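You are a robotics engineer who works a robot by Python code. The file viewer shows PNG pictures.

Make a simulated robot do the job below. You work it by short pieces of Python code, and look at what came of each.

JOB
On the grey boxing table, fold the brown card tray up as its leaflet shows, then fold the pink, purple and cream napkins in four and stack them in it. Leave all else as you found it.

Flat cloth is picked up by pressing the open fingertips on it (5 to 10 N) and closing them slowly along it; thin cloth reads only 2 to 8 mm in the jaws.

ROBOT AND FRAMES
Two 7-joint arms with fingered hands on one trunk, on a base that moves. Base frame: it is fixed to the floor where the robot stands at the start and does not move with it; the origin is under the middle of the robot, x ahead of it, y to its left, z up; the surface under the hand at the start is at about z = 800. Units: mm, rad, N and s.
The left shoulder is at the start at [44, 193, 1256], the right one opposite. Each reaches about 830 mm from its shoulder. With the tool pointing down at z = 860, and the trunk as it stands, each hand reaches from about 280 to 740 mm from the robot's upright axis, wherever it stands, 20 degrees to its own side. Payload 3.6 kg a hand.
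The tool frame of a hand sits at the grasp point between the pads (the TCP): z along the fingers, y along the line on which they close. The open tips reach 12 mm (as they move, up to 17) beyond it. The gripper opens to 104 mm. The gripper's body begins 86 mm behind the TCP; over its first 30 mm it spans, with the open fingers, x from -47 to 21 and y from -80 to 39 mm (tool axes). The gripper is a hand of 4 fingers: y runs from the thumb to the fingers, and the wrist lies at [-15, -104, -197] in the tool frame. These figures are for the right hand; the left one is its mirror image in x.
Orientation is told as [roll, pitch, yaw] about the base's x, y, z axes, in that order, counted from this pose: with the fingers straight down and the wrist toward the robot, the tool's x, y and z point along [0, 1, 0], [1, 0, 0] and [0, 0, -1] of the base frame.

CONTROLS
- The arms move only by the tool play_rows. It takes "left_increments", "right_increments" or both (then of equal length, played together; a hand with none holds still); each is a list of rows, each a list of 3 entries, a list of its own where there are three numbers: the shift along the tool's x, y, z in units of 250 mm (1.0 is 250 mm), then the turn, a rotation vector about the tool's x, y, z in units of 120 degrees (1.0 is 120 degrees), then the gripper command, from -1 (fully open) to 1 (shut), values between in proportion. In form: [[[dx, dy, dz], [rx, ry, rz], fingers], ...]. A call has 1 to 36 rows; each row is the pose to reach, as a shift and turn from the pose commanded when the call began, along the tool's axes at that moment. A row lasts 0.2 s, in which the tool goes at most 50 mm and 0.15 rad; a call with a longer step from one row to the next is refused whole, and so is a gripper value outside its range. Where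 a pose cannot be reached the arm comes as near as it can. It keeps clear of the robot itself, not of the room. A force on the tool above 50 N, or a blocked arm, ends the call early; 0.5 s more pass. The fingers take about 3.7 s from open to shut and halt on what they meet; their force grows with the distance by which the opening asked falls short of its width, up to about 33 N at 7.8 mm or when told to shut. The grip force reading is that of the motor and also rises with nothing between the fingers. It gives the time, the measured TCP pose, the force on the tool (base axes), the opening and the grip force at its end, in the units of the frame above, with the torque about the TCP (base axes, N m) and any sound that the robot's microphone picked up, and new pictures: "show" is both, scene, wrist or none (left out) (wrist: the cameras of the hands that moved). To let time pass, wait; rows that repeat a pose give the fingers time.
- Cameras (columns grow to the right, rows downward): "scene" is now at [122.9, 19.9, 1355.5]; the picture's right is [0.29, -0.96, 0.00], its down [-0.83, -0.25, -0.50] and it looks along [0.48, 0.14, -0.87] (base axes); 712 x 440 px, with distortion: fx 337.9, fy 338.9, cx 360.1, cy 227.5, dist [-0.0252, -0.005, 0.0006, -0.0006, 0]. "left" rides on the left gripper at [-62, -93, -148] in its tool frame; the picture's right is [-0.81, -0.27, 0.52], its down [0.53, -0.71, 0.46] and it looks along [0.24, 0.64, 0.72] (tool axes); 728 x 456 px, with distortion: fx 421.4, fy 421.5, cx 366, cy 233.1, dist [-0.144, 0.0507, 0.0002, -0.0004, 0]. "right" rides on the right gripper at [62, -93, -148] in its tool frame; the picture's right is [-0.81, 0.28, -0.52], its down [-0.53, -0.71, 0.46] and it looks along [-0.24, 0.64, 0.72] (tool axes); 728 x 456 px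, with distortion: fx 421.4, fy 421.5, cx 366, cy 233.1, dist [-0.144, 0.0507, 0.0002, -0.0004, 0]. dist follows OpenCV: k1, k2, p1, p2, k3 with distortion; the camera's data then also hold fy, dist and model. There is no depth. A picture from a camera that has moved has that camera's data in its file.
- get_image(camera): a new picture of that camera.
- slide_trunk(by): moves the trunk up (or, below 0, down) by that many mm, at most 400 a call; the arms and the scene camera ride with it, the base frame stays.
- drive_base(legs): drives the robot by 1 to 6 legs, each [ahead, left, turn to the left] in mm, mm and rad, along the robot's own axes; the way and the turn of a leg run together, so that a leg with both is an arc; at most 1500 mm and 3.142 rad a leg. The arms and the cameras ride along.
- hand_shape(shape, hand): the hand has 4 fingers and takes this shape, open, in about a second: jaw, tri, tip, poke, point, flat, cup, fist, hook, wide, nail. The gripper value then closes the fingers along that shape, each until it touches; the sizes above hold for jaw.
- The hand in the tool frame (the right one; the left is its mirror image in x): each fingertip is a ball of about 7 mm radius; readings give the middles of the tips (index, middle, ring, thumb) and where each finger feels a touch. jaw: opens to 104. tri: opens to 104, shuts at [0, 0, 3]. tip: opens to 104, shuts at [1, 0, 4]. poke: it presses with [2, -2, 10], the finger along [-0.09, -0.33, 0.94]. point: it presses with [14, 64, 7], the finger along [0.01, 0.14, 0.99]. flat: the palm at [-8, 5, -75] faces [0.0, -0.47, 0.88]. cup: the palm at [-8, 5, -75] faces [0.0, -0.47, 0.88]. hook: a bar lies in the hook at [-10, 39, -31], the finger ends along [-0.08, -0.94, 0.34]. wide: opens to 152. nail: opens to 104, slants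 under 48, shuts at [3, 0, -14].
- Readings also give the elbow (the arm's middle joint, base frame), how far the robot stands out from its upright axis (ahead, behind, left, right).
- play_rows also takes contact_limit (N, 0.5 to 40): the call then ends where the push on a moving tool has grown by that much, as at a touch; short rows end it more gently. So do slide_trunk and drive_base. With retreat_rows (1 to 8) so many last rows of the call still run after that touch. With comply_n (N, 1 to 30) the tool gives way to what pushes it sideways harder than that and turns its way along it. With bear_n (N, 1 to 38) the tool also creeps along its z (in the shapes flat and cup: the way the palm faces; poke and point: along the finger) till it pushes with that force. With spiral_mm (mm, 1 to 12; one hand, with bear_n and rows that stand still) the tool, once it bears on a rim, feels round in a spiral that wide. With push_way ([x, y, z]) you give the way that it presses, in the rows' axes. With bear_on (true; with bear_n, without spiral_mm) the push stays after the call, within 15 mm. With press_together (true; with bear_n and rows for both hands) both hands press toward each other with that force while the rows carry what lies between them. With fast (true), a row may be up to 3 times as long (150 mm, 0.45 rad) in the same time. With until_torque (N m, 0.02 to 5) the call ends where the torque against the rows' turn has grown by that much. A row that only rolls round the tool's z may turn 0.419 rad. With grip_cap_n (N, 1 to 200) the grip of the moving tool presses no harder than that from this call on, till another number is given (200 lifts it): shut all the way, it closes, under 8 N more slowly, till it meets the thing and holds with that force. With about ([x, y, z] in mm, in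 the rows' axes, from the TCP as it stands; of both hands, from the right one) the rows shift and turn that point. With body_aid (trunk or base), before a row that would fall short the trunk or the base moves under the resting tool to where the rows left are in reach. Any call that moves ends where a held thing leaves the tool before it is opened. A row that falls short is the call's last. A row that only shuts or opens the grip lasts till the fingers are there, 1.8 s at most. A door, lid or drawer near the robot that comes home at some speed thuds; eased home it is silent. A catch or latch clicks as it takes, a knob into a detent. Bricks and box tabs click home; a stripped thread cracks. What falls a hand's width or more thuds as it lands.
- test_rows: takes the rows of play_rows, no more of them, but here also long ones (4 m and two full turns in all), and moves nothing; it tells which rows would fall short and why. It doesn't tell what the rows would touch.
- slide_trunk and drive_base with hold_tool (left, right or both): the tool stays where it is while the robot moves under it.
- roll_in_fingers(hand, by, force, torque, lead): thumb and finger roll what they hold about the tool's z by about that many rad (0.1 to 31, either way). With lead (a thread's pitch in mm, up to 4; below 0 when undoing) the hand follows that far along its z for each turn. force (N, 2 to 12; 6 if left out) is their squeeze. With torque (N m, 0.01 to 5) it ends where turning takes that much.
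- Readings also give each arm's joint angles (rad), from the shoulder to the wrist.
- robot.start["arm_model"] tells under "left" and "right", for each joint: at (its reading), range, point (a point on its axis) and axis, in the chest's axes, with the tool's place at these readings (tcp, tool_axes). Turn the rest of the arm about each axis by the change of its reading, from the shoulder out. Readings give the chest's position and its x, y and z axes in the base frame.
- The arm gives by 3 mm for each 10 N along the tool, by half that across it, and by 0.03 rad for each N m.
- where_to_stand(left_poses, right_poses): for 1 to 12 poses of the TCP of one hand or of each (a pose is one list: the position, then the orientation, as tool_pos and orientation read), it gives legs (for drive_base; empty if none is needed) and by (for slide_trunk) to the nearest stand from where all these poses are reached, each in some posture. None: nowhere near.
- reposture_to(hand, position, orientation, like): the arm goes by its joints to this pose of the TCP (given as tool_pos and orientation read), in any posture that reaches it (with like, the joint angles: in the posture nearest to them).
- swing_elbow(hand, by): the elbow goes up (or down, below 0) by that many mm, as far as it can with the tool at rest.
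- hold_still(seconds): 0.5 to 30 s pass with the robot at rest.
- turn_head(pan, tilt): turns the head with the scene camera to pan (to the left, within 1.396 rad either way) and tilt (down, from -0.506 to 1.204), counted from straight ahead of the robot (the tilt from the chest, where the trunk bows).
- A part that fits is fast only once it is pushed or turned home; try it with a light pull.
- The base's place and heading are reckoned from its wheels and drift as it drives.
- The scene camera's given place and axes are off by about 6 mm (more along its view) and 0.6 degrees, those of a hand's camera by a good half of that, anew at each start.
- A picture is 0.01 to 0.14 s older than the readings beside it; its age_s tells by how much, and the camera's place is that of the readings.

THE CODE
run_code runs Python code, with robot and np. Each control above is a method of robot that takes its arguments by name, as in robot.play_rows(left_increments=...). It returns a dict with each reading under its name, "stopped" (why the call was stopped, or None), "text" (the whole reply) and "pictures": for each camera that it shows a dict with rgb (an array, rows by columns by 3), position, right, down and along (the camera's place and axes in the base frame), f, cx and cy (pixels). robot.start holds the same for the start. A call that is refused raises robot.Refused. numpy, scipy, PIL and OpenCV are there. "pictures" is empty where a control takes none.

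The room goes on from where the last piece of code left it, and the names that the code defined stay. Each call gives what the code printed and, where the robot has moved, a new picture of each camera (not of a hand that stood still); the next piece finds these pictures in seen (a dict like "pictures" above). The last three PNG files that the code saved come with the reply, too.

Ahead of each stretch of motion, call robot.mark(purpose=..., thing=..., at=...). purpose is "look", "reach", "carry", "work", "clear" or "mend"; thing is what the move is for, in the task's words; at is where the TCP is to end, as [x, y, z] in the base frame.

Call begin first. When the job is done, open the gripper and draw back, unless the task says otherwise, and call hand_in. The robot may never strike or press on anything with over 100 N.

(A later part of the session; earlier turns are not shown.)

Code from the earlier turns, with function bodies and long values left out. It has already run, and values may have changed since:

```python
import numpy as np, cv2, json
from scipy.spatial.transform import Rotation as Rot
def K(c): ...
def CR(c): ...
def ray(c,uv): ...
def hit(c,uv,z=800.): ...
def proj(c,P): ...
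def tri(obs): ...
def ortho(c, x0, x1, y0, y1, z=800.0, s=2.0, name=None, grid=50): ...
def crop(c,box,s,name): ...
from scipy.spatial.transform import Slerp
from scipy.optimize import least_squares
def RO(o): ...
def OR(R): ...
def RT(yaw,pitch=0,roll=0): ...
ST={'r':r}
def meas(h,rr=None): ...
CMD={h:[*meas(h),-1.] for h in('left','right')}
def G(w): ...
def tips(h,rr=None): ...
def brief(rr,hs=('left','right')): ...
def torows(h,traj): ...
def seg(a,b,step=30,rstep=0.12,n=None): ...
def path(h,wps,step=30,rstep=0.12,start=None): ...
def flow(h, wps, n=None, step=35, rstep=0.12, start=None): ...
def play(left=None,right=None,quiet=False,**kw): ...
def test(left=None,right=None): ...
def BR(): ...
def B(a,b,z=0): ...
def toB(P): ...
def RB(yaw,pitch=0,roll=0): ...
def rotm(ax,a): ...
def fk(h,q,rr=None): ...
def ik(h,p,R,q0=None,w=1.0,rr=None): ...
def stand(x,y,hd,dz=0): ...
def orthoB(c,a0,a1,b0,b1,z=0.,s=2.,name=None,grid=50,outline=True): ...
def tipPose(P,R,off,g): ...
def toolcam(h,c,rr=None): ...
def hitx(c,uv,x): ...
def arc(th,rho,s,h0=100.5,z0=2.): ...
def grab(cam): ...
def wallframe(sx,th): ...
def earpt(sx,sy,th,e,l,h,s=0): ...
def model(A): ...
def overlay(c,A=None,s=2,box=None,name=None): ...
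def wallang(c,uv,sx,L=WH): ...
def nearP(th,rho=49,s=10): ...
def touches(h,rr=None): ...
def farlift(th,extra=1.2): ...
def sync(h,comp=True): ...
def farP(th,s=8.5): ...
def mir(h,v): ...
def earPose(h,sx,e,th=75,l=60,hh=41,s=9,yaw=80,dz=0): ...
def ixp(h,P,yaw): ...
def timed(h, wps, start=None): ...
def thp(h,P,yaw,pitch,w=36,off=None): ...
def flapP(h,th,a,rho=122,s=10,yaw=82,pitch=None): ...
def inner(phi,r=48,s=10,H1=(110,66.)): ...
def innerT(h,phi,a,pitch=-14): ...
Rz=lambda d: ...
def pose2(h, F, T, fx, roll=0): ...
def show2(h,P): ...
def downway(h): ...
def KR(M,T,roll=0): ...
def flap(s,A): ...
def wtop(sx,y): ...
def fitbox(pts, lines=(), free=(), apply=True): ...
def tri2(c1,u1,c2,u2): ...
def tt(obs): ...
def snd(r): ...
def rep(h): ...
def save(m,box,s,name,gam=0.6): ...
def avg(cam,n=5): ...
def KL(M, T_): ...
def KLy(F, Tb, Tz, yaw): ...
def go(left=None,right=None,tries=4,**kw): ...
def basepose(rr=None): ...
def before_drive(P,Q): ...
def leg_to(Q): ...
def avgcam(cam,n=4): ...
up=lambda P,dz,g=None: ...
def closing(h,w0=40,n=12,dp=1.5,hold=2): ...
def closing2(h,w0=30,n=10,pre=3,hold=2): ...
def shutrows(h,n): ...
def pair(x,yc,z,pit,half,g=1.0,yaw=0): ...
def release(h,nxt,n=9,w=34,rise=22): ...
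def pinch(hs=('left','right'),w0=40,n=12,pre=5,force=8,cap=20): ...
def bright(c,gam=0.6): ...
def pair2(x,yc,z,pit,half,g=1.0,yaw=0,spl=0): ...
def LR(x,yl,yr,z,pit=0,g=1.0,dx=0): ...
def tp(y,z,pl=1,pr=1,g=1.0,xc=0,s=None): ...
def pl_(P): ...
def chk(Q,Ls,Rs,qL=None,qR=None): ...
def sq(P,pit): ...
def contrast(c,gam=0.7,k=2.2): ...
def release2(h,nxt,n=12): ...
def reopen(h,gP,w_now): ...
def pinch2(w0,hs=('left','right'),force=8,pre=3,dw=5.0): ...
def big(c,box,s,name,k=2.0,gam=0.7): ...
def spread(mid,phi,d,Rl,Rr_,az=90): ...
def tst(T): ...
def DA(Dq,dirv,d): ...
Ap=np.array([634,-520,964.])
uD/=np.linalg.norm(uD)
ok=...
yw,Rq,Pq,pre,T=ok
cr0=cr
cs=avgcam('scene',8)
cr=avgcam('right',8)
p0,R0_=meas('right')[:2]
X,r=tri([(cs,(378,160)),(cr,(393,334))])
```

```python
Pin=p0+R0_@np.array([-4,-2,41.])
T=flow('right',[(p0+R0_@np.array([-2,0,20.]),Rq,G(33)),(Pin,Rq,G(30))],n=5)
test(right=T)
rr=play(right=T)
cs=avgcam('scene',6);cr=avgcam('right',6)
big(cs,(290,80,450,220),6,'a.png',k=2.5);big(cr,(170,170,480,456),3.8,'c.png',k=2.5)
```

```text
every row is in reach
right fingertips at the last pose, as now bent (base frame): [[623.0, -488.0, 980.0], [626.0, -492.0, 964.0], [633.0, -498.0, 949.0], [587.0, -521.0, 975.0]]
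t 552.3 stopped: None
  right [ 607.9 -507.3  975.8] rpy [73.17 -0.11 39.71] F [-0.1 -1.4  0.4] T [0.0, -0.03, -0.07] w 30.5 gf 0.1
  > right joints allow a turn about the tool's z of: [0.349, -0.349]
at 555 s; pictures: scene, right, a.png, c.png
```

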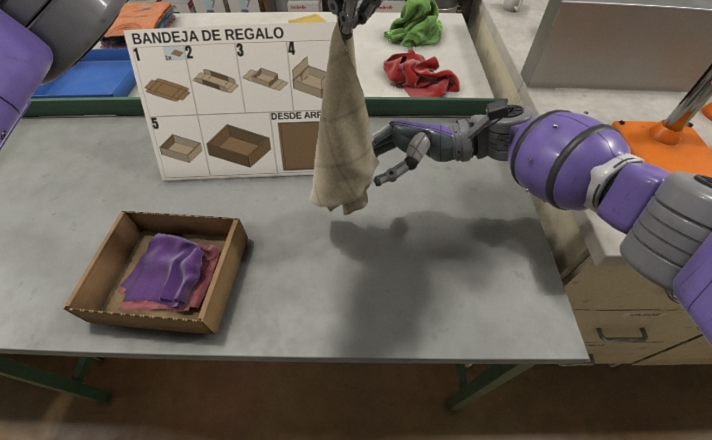

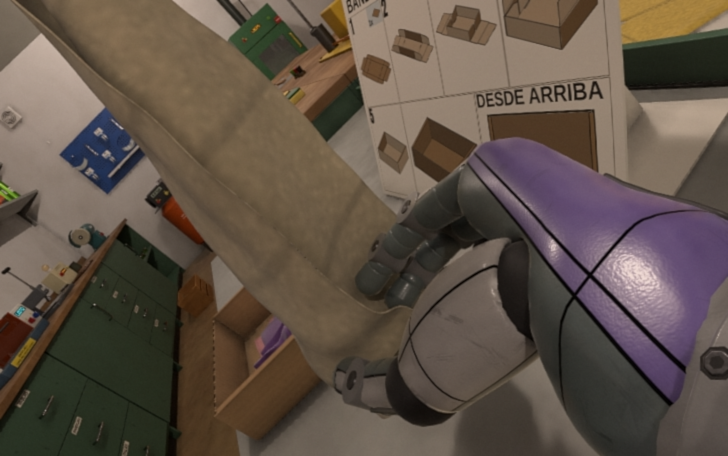

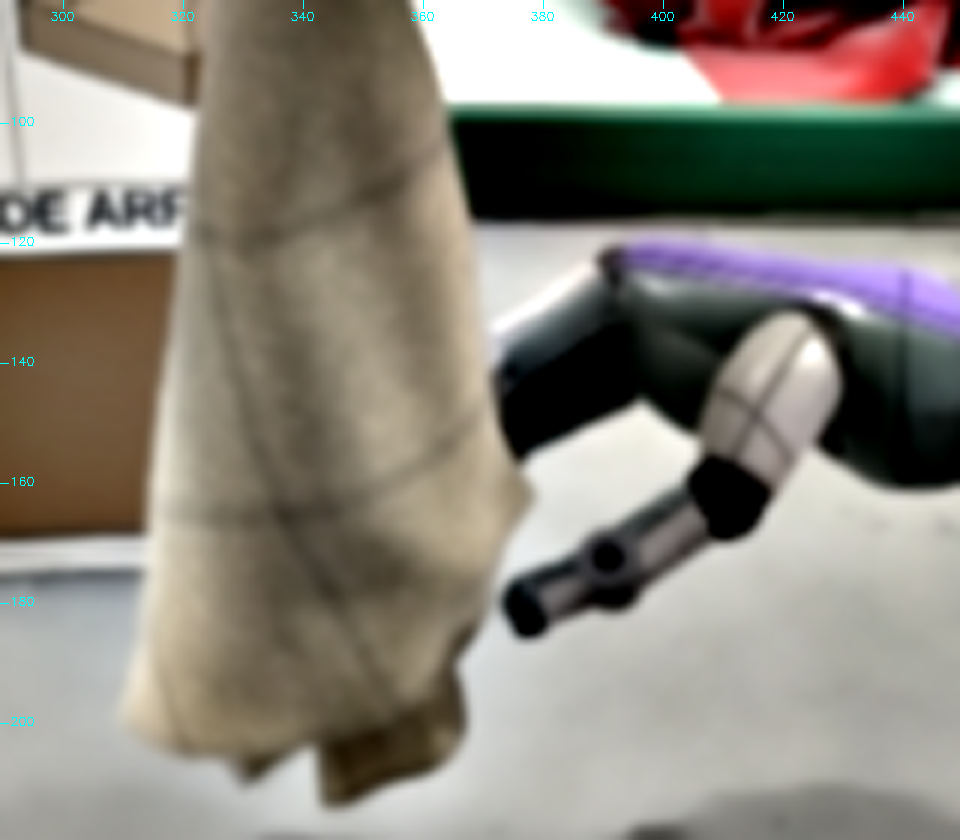

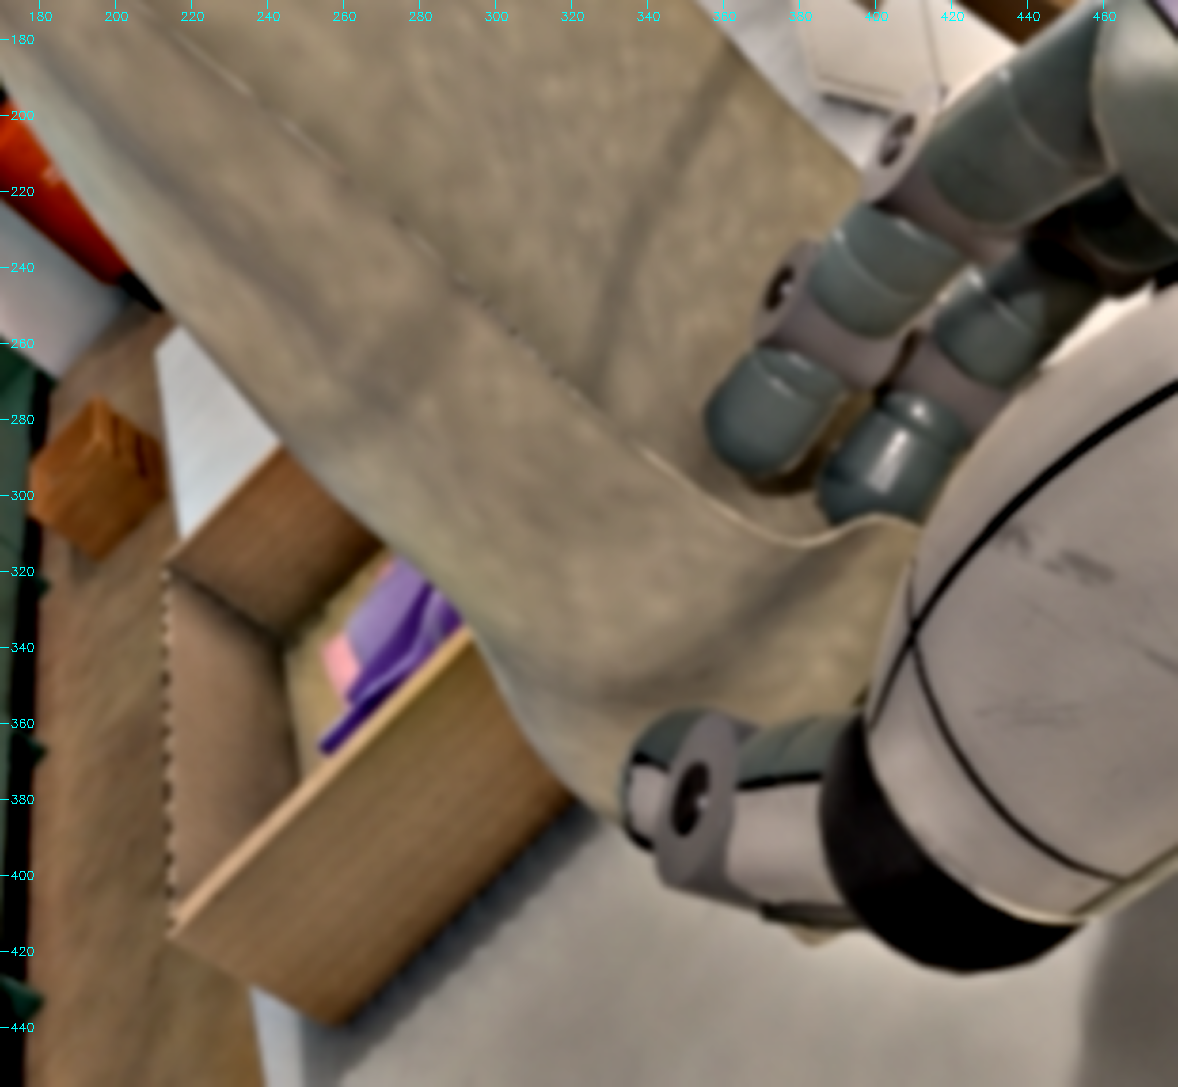

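```python
T=[(Pin+Rq[:,1]*dy,Rq,g_) for dy,g_ in ((1.5,G(22)),(3,G(14)),(4,G(6)),(4,1.),(4,1.),(4,1.))]
rr=play(right=T,grip_cap_n=20);print(rr['right_fingertips'])
cs=avgcam('scene',4);cr=avgcam('right',4)
big(cs,(290,80,450,220),6,'a.png',k=2.5);big(cr,(170,170,480,456),3.8,'c.png',k=2.5)
print(np.linalg.norm(meas('left')[0]-meas('right')[0]))
```

```text
t 557.0 stopped: None
  right [ 611.3 -504.8  975.5] rpy [73.17 -0.11 39.71] F [ 0.1 -1.3  0.6] T [-0.04, -0.02, -0.04] w 0.0 gf 19.7
  > left_mean force: [0.32, 0.45, -0.41]
  > right_mean force: [-0.09, -1.42, 0.41]
  > right joints allow a turn about the tool's z of: [0.349, -0.349]
[[6.7, 3.9, 4.3], [-13.1, -0.9, 3.1], [-28.4, 0.0, 0.7], [-2.8, -2.7, 1.6]]
216.7002307336104
at 559 s; pictures: scene, right, a.png, c.png
```

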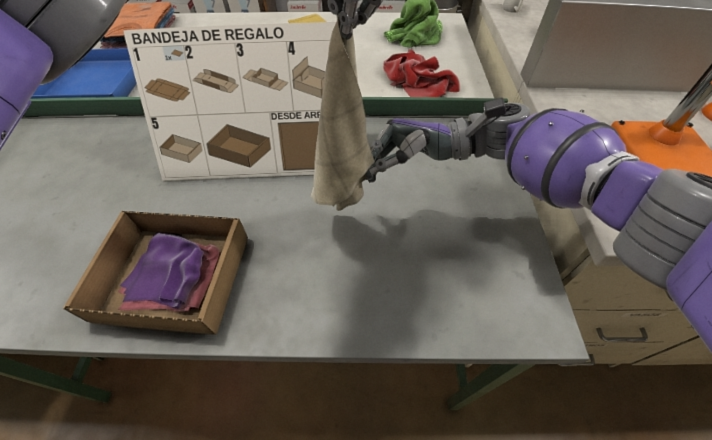

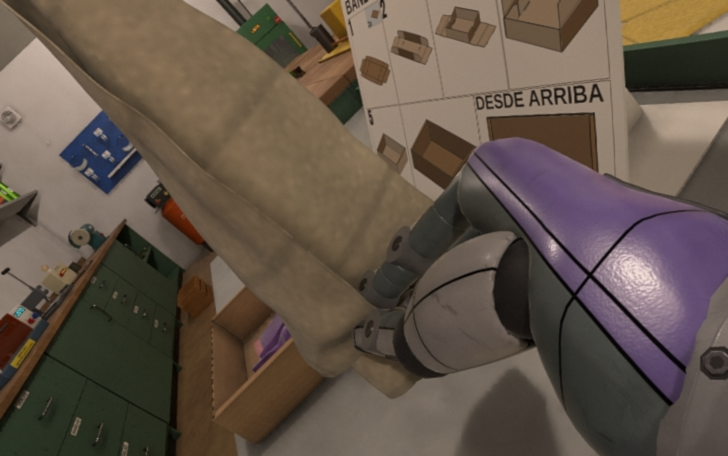

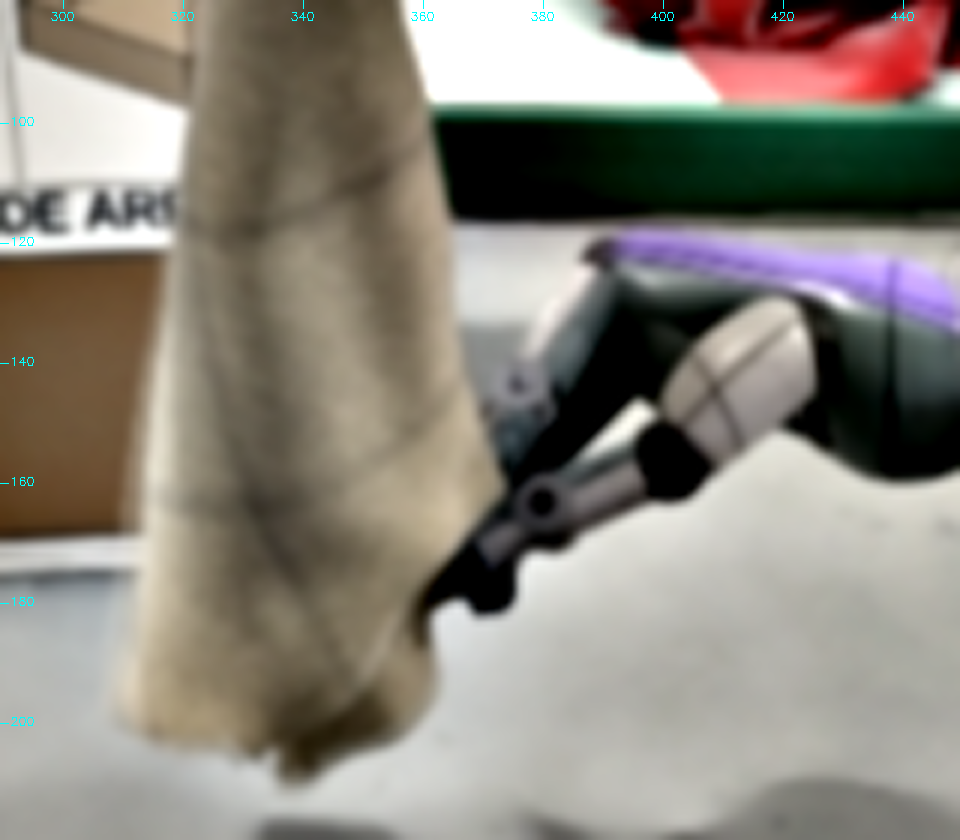

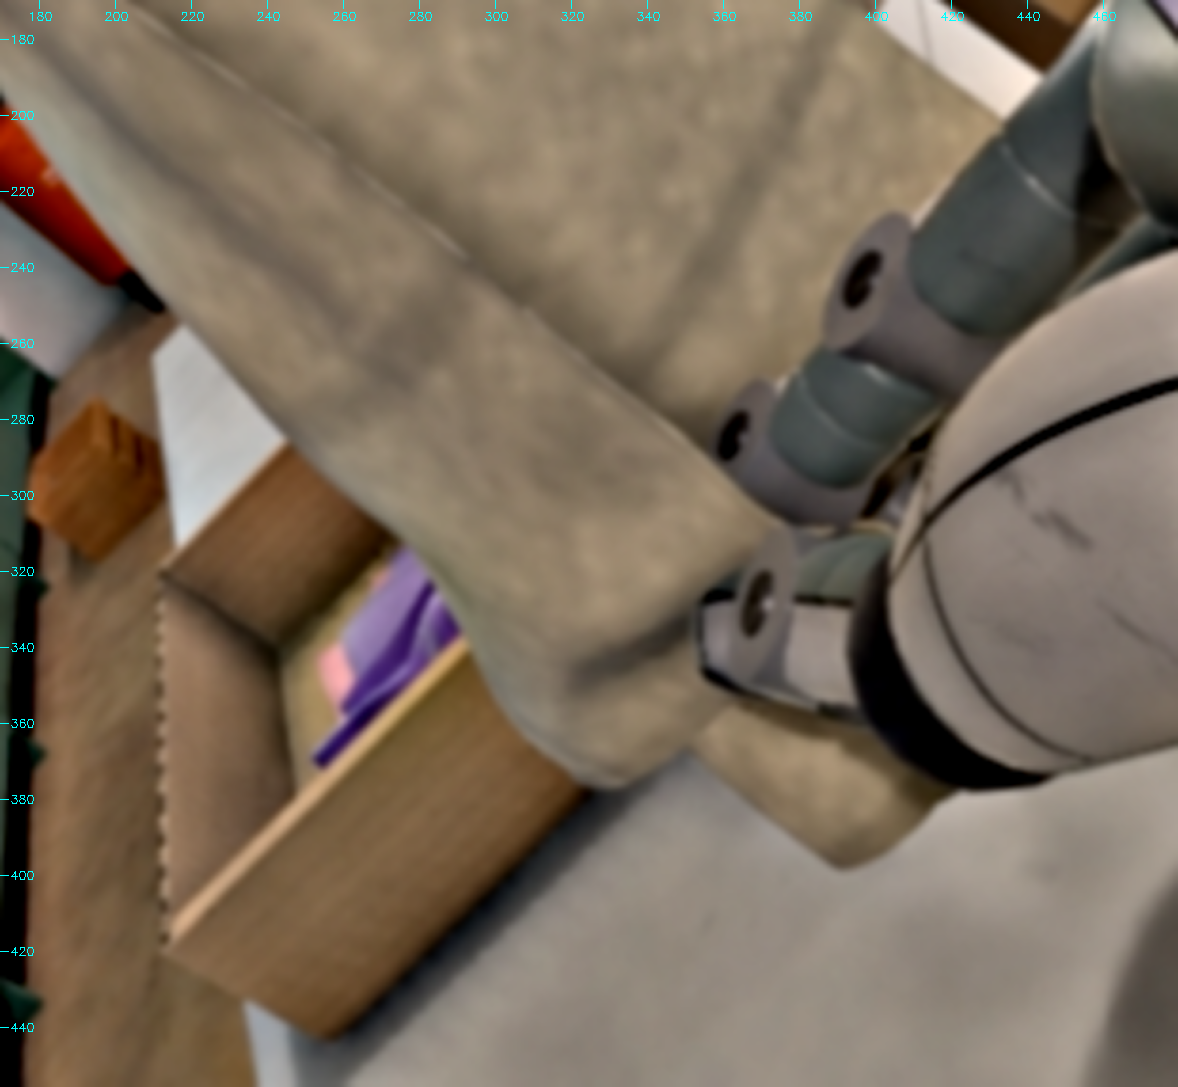

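```python
for h in ('left','right'): sync(h,comp=False); CMD[h][2]=1.0
Wl=[(np.array([600,-462,1182.]),RT(-88,1,0),1.),(np.array([562,-440,1152.]),RT(-42,4,0),1.),(np.array([515,-428,1100.]),RT(0,8,0),1.)]
Wr=[(np.array([585,-577,1004.]),RT(24,2,55),1.),(np.array([552,-636,1054.]),RT(10,5,27),1.),(np.array([515,-655,1100.]),RT(0,8,0),1.)]
from scipy.interpolate import PchipInterpolator as PC
def flow2(Wl,Wr,n,s=None):
    out=[]
    K=len(Wl); s=np.arange(K+1.) if s is None else np.array(s,float)
    t=np.arange(1,n+1)/n; t=(0.65*t+0.35*t*t*(3-2*t))*s[-1]; t=np.clip(t,0,s[-1])
    for h,W_ in (('left',Wl),('right',Wr)):
        W_=[tuple(CMD[h])]+list(W_)
        P=PC(s,np.array([w[0] for w in W_],float));g=PC(s,[w[2] for w in W_]);SL=Slerp(s,Rot.from_matrix([w[1] for w in W_]))
        out.append([(P(x),SL(x).as_matrix(),float(np.clip(g(x),-1,1))) for x in t])
    return out
L,Rr=flow2(Wl,Wr,22)
print([round(float(np.linalg.norm(a[0]-b[0]))) for a,b in zip(L,Rr)])
rr=test(left=L,right=Rr)
if rr['text'].startswith('every'):
    robot.mark(purpose='mend',thing='cream napkin: spread it between both hands',at=[515,-428,1100])
    rr=play(left=L,right=Rr)
    cs=avgcam('scene',4);cl=avgcam('left',3);cr=avgcam('right',3)
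    big(cs,(220,80,560,340),4,'a.png');big(cl,(0,0,728,456),1.6,'b.png');big(cr,(0,0,728,456),1.6,'c.png')
```

```text
[216, 215, 215, 214, 213, 212, 212, 213, 213, 214, 215, 217, 218, 219, 220, 220, 222, 223, 224, 225, 226, 227]
right hand would fall short: row 12, 13, 14, 15, 16, 17, 18, 19, 20, 21, 22 (row 12: joint 3, 7 at its end (1 is at the shoulder); short by 8.0 mm and 0.052 rad; another posture of the arm reaches the last pose; with body_aid the robot looks for a place from which the rows are in reach)
left fingertips at the last pose, as now bent (base frame): [[520.0, -436.0, 1095.0], [513.0, -416.0, 1097.0], [516.0, -400.0, 1100.0], [512.0, -428.0, 1098.0]]
right fingertips at the last pose, as now bent (base frame): [[518.0, -649.0, 1096.0], [514.0, -668.0, 1096.0], [516.0, -683.0, 1100.0], [513.0, -657.0, 1099.0]]
at 559 s; pictures: scene
```

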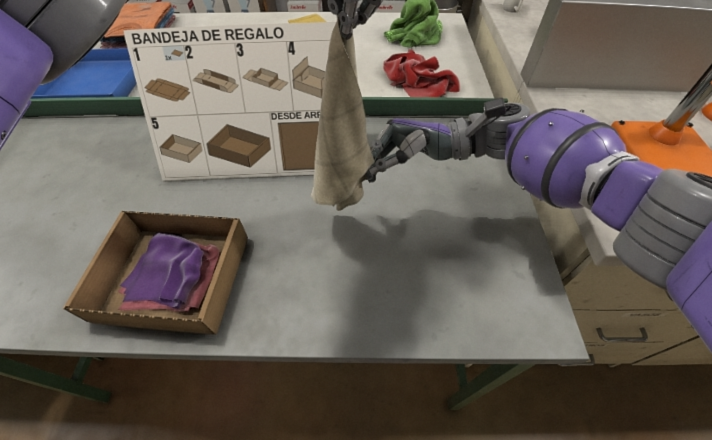

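```python
r=ST['r'];print(r['right_joint angles'],r['left_joint angles'],r['right_elbow'],r['left_elbow'])
M=robot.start['arm_model']['right'];print(M['range']);print(M['axis']);print(M['point']);print(M['at'],M['tcp'],M['tool_axes'],M['slides'])
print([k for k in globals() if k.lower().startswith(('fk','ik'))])
```

```text
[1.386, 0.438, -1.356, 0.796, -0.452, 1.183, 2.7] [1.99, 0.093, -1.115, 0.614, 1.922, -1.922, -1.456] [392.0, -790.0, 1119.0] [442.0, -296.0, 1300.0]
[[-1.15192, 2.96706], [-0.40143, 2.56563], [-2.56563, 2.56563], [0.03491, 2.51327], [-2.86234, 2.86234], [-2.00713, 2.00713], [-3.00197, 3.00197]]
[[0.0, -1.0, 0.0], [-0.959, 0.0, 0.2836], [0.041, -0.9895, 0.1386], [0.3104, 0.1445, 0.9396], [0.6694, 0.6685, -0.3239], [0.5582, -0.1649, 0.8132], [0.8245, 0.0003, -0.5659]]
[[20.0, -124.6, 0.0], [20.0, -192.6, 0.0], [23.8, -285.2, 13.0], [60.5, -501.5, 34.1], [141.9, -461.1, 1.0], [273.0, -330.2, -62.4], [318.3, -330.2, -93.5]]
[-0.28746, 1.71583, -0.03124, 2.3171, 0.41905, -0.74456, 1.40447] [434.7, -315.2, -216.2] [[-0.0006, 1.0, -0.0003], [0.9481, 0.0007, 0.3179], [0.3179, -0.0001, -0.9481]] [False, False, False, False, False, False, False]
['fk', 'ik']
at 559 s; pictures: none, as the robot has not moved
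```

```python
q0=np.array(ST['r']['right_joint angles'])
print(fk('right',q0)[0],meas('right')[0])
for seed in ([1.7,0.6,-1.6,1.7,1.3,-1.5,0.9],):
    q1,e=ik('right',np.array([515,-655,1100.]),RT(0,8),seed,w=3);print(q1,e)
for seed in ([1.9,0.7,-1.8,1.7,-1.6,1.4,-2.3],[1.2,0.9,-0.8,1.7,-2.2,1.4,2.9]):
    print(ik('right',np.array([515,-655,1100.]),RT(0,8),seed,w=3))
def eul(R):
    a=Rot.from_matrix(R@RT(0,0,0).T).as_euler('xyz',degrees=True);return np.round(a)
for t in np.linspace(0,1,11):
    q=q0+(q1-q0)*t;P,R_,_=fk('right',q);print(round(t,1),np.round(q,2),np.round(P),eul(R_))
print('--- along the wanted path')
q=q0.copy()
for k,(p,R_,g_) in enumerate(Rr):
    q,e=ik('right',p,R_,q,w=8);print(k+1,np.round(q,2),round(e,1))
```

```text
[ 611.65 -505.12  975.45] [ 611.3 -504.8  975.5]
[ 1.9   1.   -1.38  2.25  1.22 -1.55  1.22] 0.05239715076423696
(array([ 2.11,  1.01, -1.63,  2.25, -1.88,  1.44, -1.88]), np.float64(0.06601451398284695))
(array([ 0.68, -0.02,  0.23,  2.41, -2.81,  1.96,  2.95]), np.float64(95.80240629341993))
0.0 [ 1.39  0.44 -1.36  0.8  -0.45  1.18  2.7 ] [ 612. -505.  975.] [73. -0. 40.]
0.1 [ 1.44  0.49 -1.36  0.94 -0.29  0.91  2.55] [ 664. -491. 1031.] [ 71. -13.  28.]
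0.2 [ 1.49  0.55 -1.36  1.09 -0.12  0.64  2.4 ] [ 706. -489. 1086.] [ 71. -21.  17.]
0.3 [ 1.54  0.61 -1.36  1.23  0.05  0.36  2.26] [ 738. -497. 1132.] [ 71. -25.   5.]
0.4 [ 1.59  0.66 -1.36  1.38  0.22  0.09  2.11] [ 756. -511. 1163.] [ 69. -26.  -4.]
0.5 [ 1.64  0.72 -1.37  1.52  0.38 -0.19  1.96] [ 759. -527. 1177.] [ 64. -24. -10.]
0.6 [ 1.69  0.78 -1.37  1.67  0.55 -0.46  1.81] [ 745. -544. 1174.] [ 55. -21. -13.]
0.7 [ 1.74  0.83 -1.37  1.81  0.72 -0.73  1.67] [ 712. -561. 1158.] [ 44. -16. -12.]
0.8 [ 1.79  0.89 -1.37  1.96  0.88 -1.01  1.52] [ 661. -583. 1136.] [ 30. -10.  -9.]
0.9 [ 1.85  0.95 -1.38  2.11  1.05 -1.28  1.37] [ 593. -613. 1114.] [15. -2. -5.]
1.0 [ 1.9   1.   -1.38  2.25  1.22 -1.55  1.22] [ 515. -655. 1100.] [-0.  8.  0.]
--- along the wanted path
1 [ 1.39  0.5  -1.36  0.9  -0.47  1.11  2.73] 0.2
2 [ 1.39  0.57 -1.37  1.01 -0.49  1.04  2.76] 0.2
3 [ 1.4   0.63 -1.39  1.11 -0.51  0.97  2.79] 0.2
4 [ 1.41  0.7  -1.41  1.21 -0.54  0.89  2.83] 0.1
5 [ 1.43  0.77 -1.43  1.31 -0.58  0.82  2.87] 0.1
6 [ 1.46  0.83 -1.46  1.41 -0.62  0.74  2.93] 0.1
7 [ 1.54  0.9  -1.56  1.5  -0.61  0.65  2.95] 0.3
8 [ 1.69  0.95 -1.74  1.59 -0.57  0.55  2.95] 0.5
9 [ 1.92  0.97 -2.01  1.68 -0.5   0.45  2.95] 0.6
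10 [ 2.15  0.96 -2.27  1.77 -0.44  0.35  2.95] 0.5
11 [ 2.36  0.91 -2.49  1.85 -0.37  0.27  2.95] 0.4
12 [ 2.4   0.94 -2.52  1.86 -0.41  0.28  2.95] 15.9
13 [ 2.42  0.97 -2.52  1.86 -0.45  0.3   2.95] 33.1
14 [ 2.44  0.99 -2.52  1.86 -0.49  0.33  2.95] 49.9
15 [ 2.46  1.   -2.52  1.85 -0.53  0.38  2.95] 64.6
16 [ 2.49  1.   -2.52  1.84 -0.55  0.43  2.95] 78.3
17 [ 2.51  1.   -2.52  1.83 -0.58  0.48  2.95] 91.1
18 [ 2.54  0.99 -2.52  1.81 -0.61  0.53  2.95] 102.9
19 [ 2.56  0.98 -2.52  1.8  -0.63  0.58  2.95] 113.7
20 [ 2.58  0.97 -2.52  1.79 -0.65  0.63  2.95] 123.5
21 [ 2.61  0.95 -2.52  1.78 -0.66  0.67  2.95] 132.2
22 [ 2.62  0.93 -2.52  1.77 -0.68  0.7   2.95] 139.9
at 559 s; pictures: none, as the robot has not moved
```

```python
Wl=[(np.array([612,-462,1182.]),RT(-88,1,0),1.),(np.array([582,-440,1152.]),RT(-42,4,0),1.),(np.array([535,-428,1098.]),RT(0,5,0),1.)]
Wr=[(np.array([598,-577,1004.]),RT(24,2,55),1.),(np.array([574,-636,1054.]),RT(10,5,27),1.),(np.array([535,-655,1098.]),RT(0,5,0),1.)]
n=24
L,Rr=flow2(Wl,Wr,n)
q1,e=ik('right',Rr[-1][0],Rr[-1][1],[1.7,0.7,-1.5,1.9,1.2,-1.5,1.0],w=3);print(q1)
tt=np.arange(1,n+1)/n; tt=0.65*tt+0.35*tt*tt*(3-2*tt)
R2=[];
for t,(p,R_,g_) in zip(tt,Rr):
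    qi=q0+(q1-q0)*t
    s=least_squares(lambda a:np.r_[fk('right',np.r_[a,qi[4:]])[0]-p,(a-qi[:4])*[3,3,8,1]],qi[:4])
    q=np.r_[s.x,qi[4:]];P,RR,_=fk('right',q);RR=Rot.from_matrix(RR).as_matrix();R2.append((p,RR,1.0));print(np.round(q,2),eul(RR))
R2[-1]=Rr[-1]
print([round(Rot.from_matrix(a[1].T@b[1]).magnitude(),3) for a,b in zip([tuple(CMD['right'])]+R2[:-1],R2)])
rr=test(left=L,right=R2)
```

```text
[ 1.84  0.99 -1.34  2.22  1.14 -1.54  1.2 ]
[ 1.36  0.5  -1.36  0.9  -0.41  1.1   2.66] [73. -3. 37.]
[ 1.34  0.57 -1.36  1.   -0.36  1.02  2.61] [73. -5. 34.]
[ 1.32  0.64 -1.37  1.1  -0.3   0.92  2.56] [73. -7. 30.]
[ 1.3   0.71 -1.37  1.21 -0.24  0.82  2.5 ] [72. -9. 26.]
[ 1.28  0.78 -1.37  1.32 -0.17  0.71  2.44] [ 72. -10.  22.]
[ 1.26  0.85 -1.38  1.43 -0.11  0.59  2.37] [ 71. -11.  18.]
[ 1.25  0.92 -1.38  1.54 -0.04  0.47  2.31] [ 70. -12.  13.]
[ 1.24  0.98 -1.38  1.64  0.04  0.35  2.24] [ 68. -12.   9.]
[ 1.24  1.04 -1.39  1.75  0.11  0.22  2.17] [ 66. -11.   5.]
[ 1.26  1.1  -1.39  1.85  0.19  0.09  2.1 ] [ 63. -11.   2.]
[ 1.28  1.15 -1.39  1.94  0.26 -0.05  2.02] [ 59. -11.  -1.]
[ 1.31  1.2  -1.39  2.03  0.34 -0.18  1.95] [ 55. -10.  -4.]
[ 1.34  1.23 -1.38  2.1   0.42 -0.31  1.88] [ 51. -10.  -6.]
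[ 1.39  1.26 -1.38  2.17  0.5  -0.44  1.8 ] [ 46. -10.  -7.]
[ 1.44  1.27 -1.38  2.22  0.57 -0.58  1.73] [41. -9. -8.]
[ 1.49  1.26 -1.37  2.25  0.65 -0.7   1.66] [37. -9. -8.]
[ 1.55  1.25 -1.37  2.28  0.72 -0.83  1.59] [32. -8. -8.]
[ 1.6   1.23 -1.36  2.3   0.79 -0.95  1.53] [26. -7. -7.]
[ 1.65  1.2  -1.36  2.31  0.86 -1.07  1.46] [21. -6. -6.]
[ 1.7   1.16 -1.35  2.3   0.92 -1.18  1.4 ] [17. -4. -5.]
[ 1.75  1.12 -1.35  2.29  0.98 -1.28  1.34] [12. -2. -3.]
[ 1.78  1.08 -1.34  2.27  1.04 -1.37  1.29] [ 8. -0. -2.]
[ 1.81  1.03 -1.34  2.25  1.09 -1.46  1.24] [ 4.  2. -1.]
[ 1.84  0.99 -1.34  2.22  1.14 -1.54  1.2 ] [-0.  5.  0.]
[0.064, 0.07, 0.074, 0.077, 0.08, 0.081, 0.083, 0.084, 0.086, 0.088, 0.089, 0.09, 0.09, 0.089, 0.087, 0.087, 0.088, 0.089, 0.09, 0.09, 0.09, 0.088, 0.085, 0.08]
every row is in reach
left fingertips at the last pose, as now bent (base frame): [[540.0, -436.0, 1093.0], [533.0, -416.0, 1095.0], [536.0, -400.0, 1098.0], [532.0, -428.0, 1095.0]]
right fingertips at the last pose, as now bent (base frame): [[538.0, -649.0, 1094.0], [534.0, -668.0, 1094.0], [535.0, -683.0, 1098.0], [533.0, -657.0, 1097.0]]
at 559 s; pictures: scene
```

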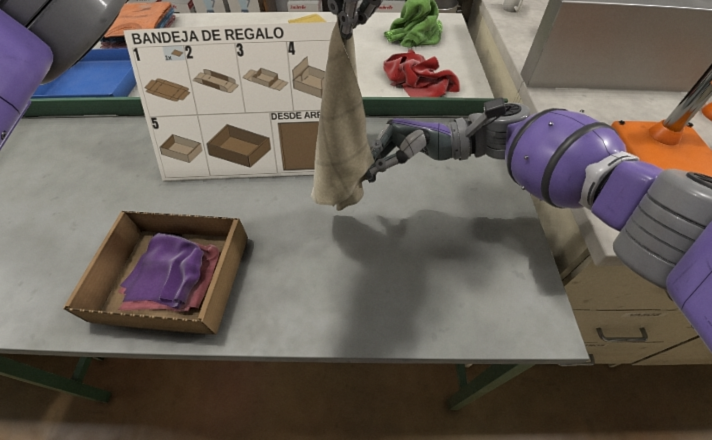

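```python
robot.mark(purpose='mend',thing='cream napkin: spread it between both hands',at=[535,-428,1098])
rr=play(left=L,right=R2);print(rr['right_joint angles'])
cs=avgcam('scene',4);cl=avgcam('left',3);cr=avgcam('right',3)
big(cs,(220,80,560,340),4,'a.png');big(cl,(0,0,728,456),1.6,'b.png');big(cr,(0,0,728,456),1.6,'c.png')
```

```text
t 564.2 stopped: None
  left [ 535.4 -427.8 1098. ] rpy [-0.11  4.81 -0.17] F [ 0.2  0.5 -0.2] T [-0.08, 0.01, -0.06] w 0.0 gf 20.2
  right [ 535.6 -655.3 1098.6] rpy [-0.11  4.98  0.11] F [-1.   0.2 -0.9] T [0.02, -0.13, 0.0] w 0.0 gf 19.9
  > left joints allow a turn about the tool's z of: [3.84, -2.269]
  > right joints allow a turn about the tool's z of: [2.269, -3.84]
[2.501, 0.927, -2.101, 2.218, 1.278, -1.166, 1.34]
at 566 s; pictures: scene, right, left, a.png, b.png, c.png
```

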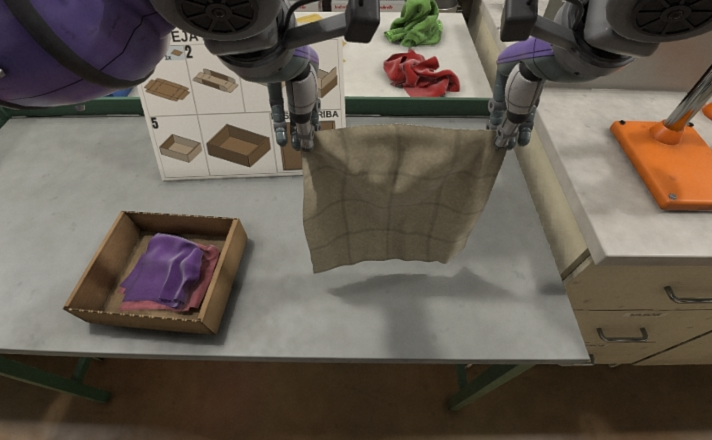

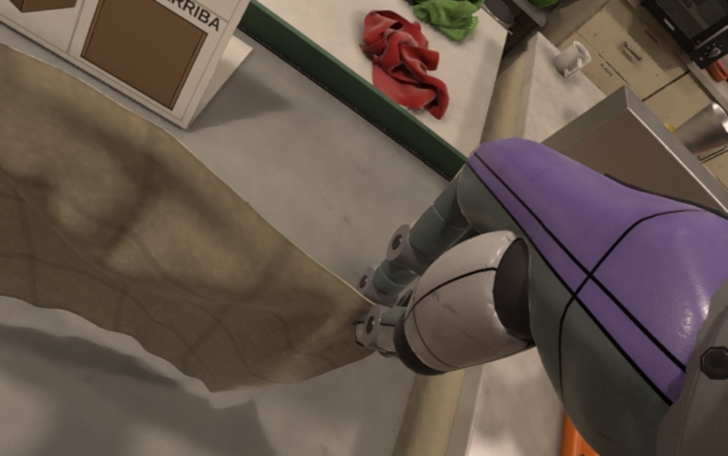

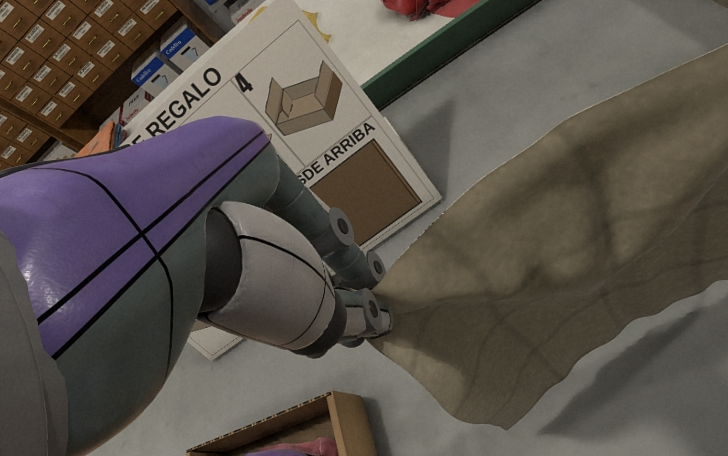

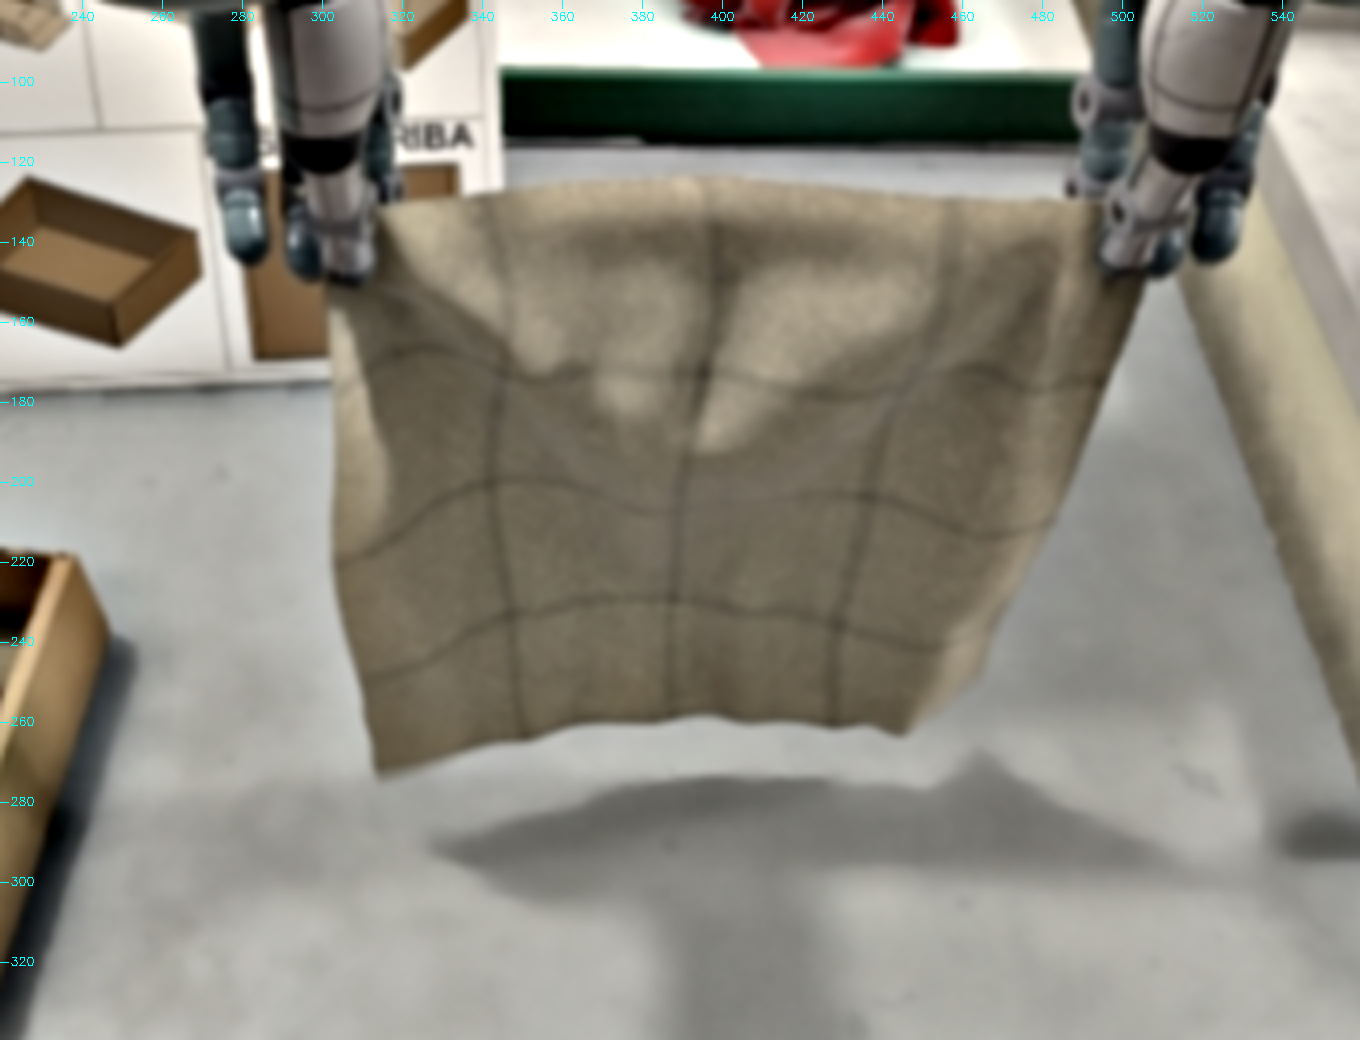

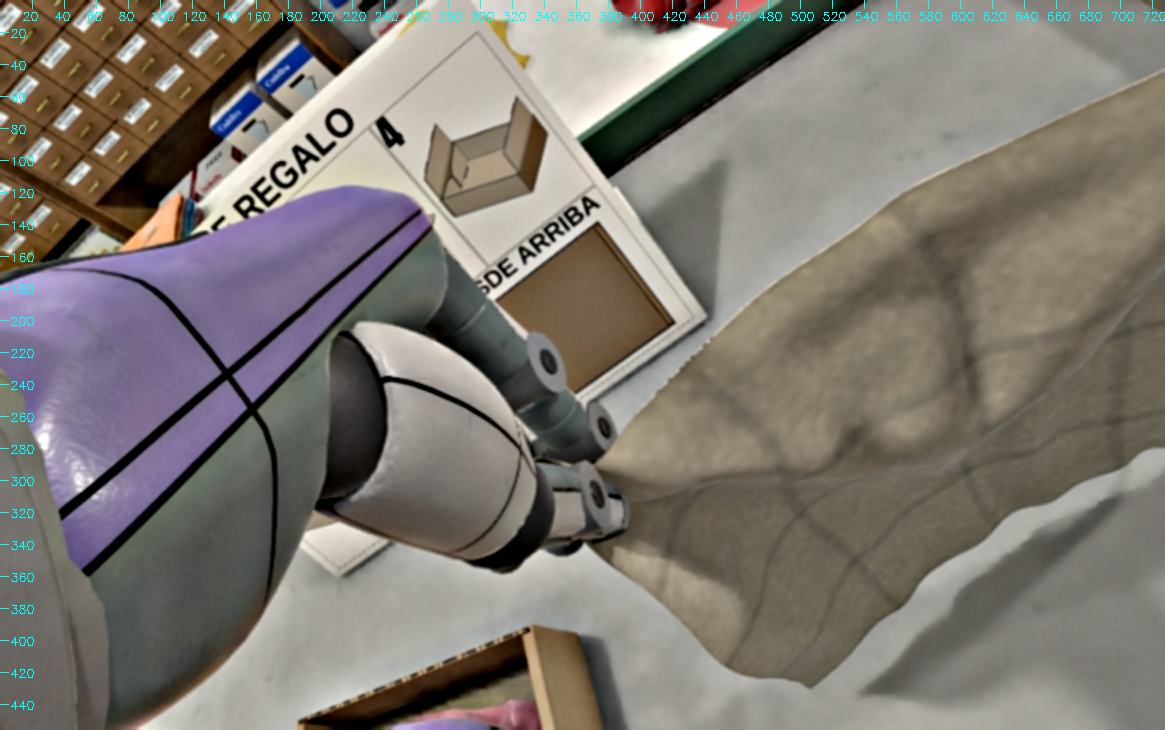

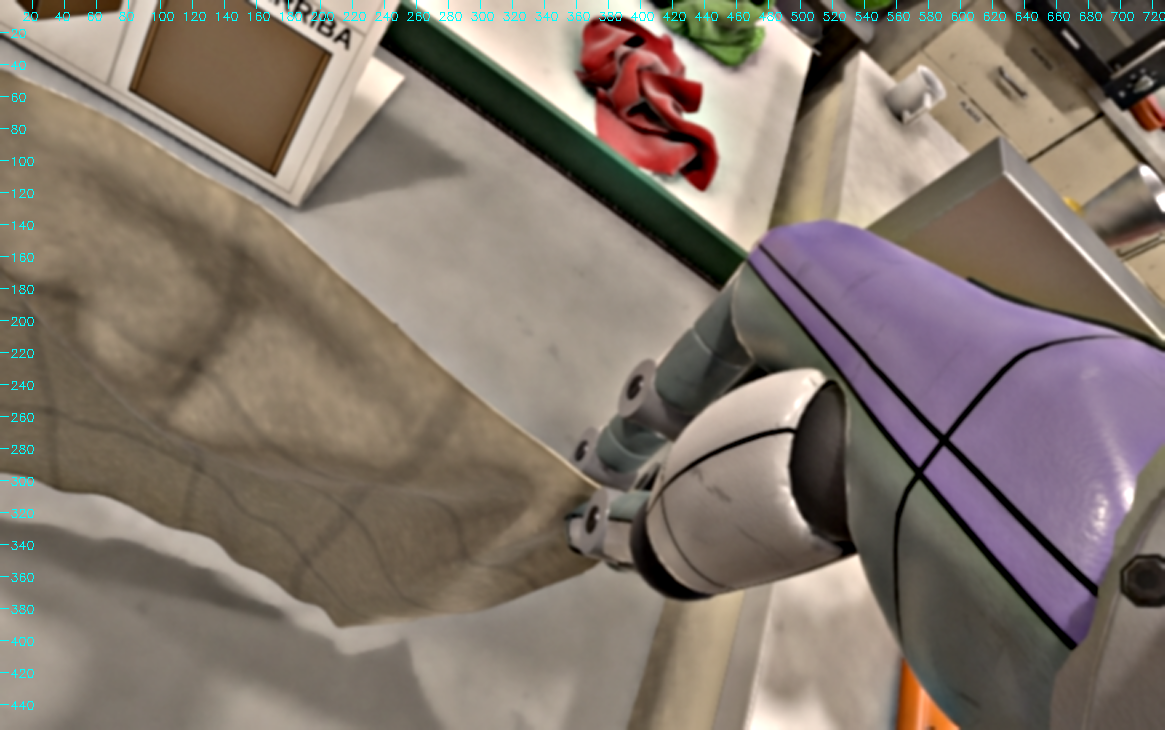

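```python
pl,pr=meas('left')[0],meas('right')[0]
q1_=tri([(cs,(342,129)),(cl,(445,211))]);q2_=tri([(cs,(397,124)),(cl,(563,122)),(cr,(165,130))]);q3_=tri([(cs,(458,130)),(cr,(296,248))])
print(pl,q1_,q2_,q3_,pr)
print('C',tri([(cs,(314,273)),(cl,(507,429))]),'Bbend',tri([(cs,(445,263)),(cr,(212,391))]))
print('bottom mid',tri([(cs,(386,259)),(cl,(622,330))]),tri([(cs,(386,259)),(cr,(120,332))]))
print('centre',tri([(cs,(389,207)),(cl,(603,290))]))
big(cs,(420,190,520,290),9,'a.png',k=2.5)
```

```text
[ 535.4 -427.8 1098. ] (array([ 557.56, -474.07, 1098.5 ]), [5.1, 5.1]) (array([ 561.65, -539.61, 1099.71]), [4.5, 0.9, 4.3]) (array([ 540.59, -609.57, 1109.2 ]), [4.7, 4.7]) [ 535.6 -655.3 1098.6]
C (array([ 492.95, -413.39,  851.18]), [0.7, 0.7]) Bbend (array([ 517.57, -643.93,  840.64]), [2.7, 2.7])
bottom mid (array([ 521.69, -538.79,  849.77]), [2.4, 2.4]) (array([ 528.07, -543.32,  832.82]), [6.2, 6.2])
centre (array([ 523.48, -529.91,  990.37]), [2.0, 2.0])
at 566 s; pictures: a.png
```

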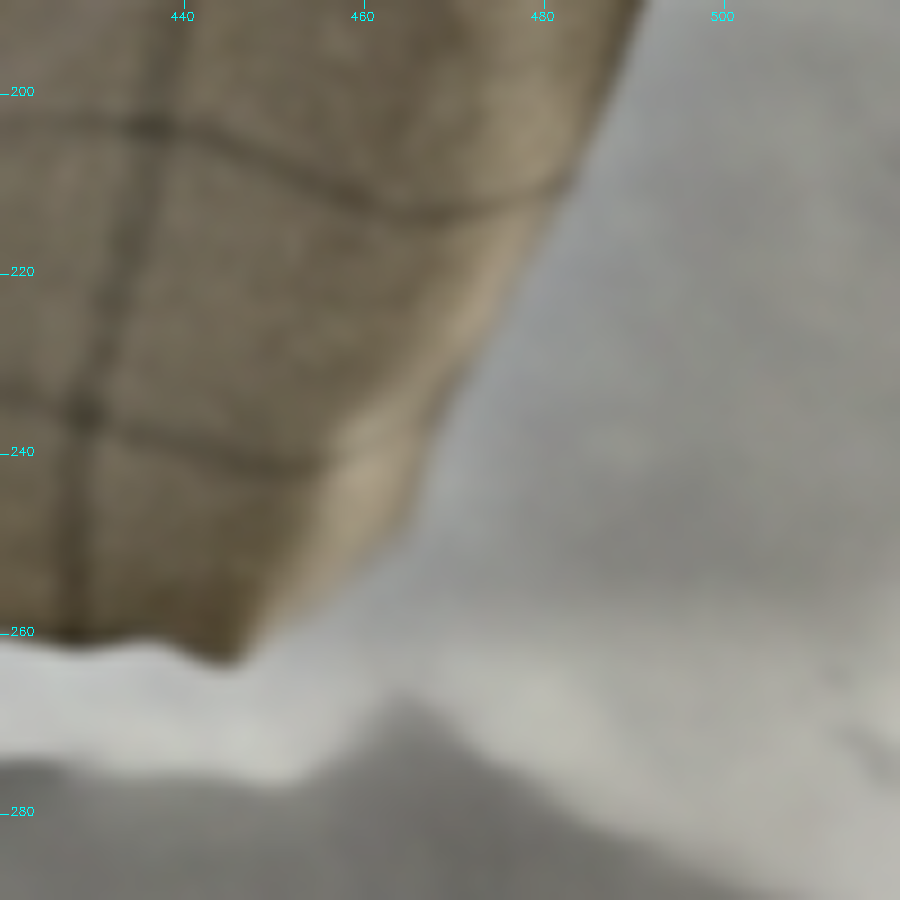

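```python
for h in ('left','right'): sync(h,comp=False); CMD[h][2]=1.0
yc=-535.;hf=116.5
W=[pair(492,yc,1088,7,115.5),pair(474,yc,1072,8,hf),pair(488,yc,1056,7,hf),pair(530,yc,1041,5,hf),pair(578,yc,1000,3,hf),pair(626,yc,954,0,hf),pair(660,yc,920,0,hf)]
L,Rr=flow2([w[0] for w in W],[w[1] for w in W],30,s=np.cumsum([0,1.2,.9,.9,1.3,1.6,1.6,1.3]))
rr=test(left=L,right=Rr)
if rr['text'].startswith('every'):
    robot.mark(purpose='work',thing='cream napkin: lay its lower half on the table for the first fold',at=[660,yc+hf,920])
    rr=play(left=L,right=Rr)
    cs=avgcam('scene',6);cl=avgcam('left',3);cr=avgcam('right',3)
    ortho(contrast(cs),420,760,-740,-340,z=800,s=2.5,name='a.png')
```

```text
every row is in reach
left fingertips at the last pose, as now bent (base frame): [[666.0, -427.0, 915.0], [658.0, -407.0, 917.0], [660.0, -390.0, 920.0], [658.0, -420.0, 917.0]]
right fingertips at the last pose, as now bent (base frame): [[666.0, -644.0, 915.0], [659.0, -664.0, 916.0], [660.0, -679.0, 920.0], [660.0, -652.0, 918.0]]
t 572.1 stopped: None
  left [ 659.5 -418.2  919.7] rpy [ 0.   -0.23  0.17] F [ 0.3  0.5 -0.2] T [-0.07, 0.02, -0.08] w 0.0 gf 20.0
  right [ 660.3 -651.1  919.9] rpy [-0.17 -0.11  0.23] F [-0.6  0.3 -0.2] T [-0.02, -0.08, -0.02] w 0.0 gf 19.5
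  > left joints allow a turn about the tool's z of: [1.92, -1.745]
  > right joints allow a turn about the tool's z of: [2.094, -0.524]
at 578 s; pictures: scene, right, left, a.png
```

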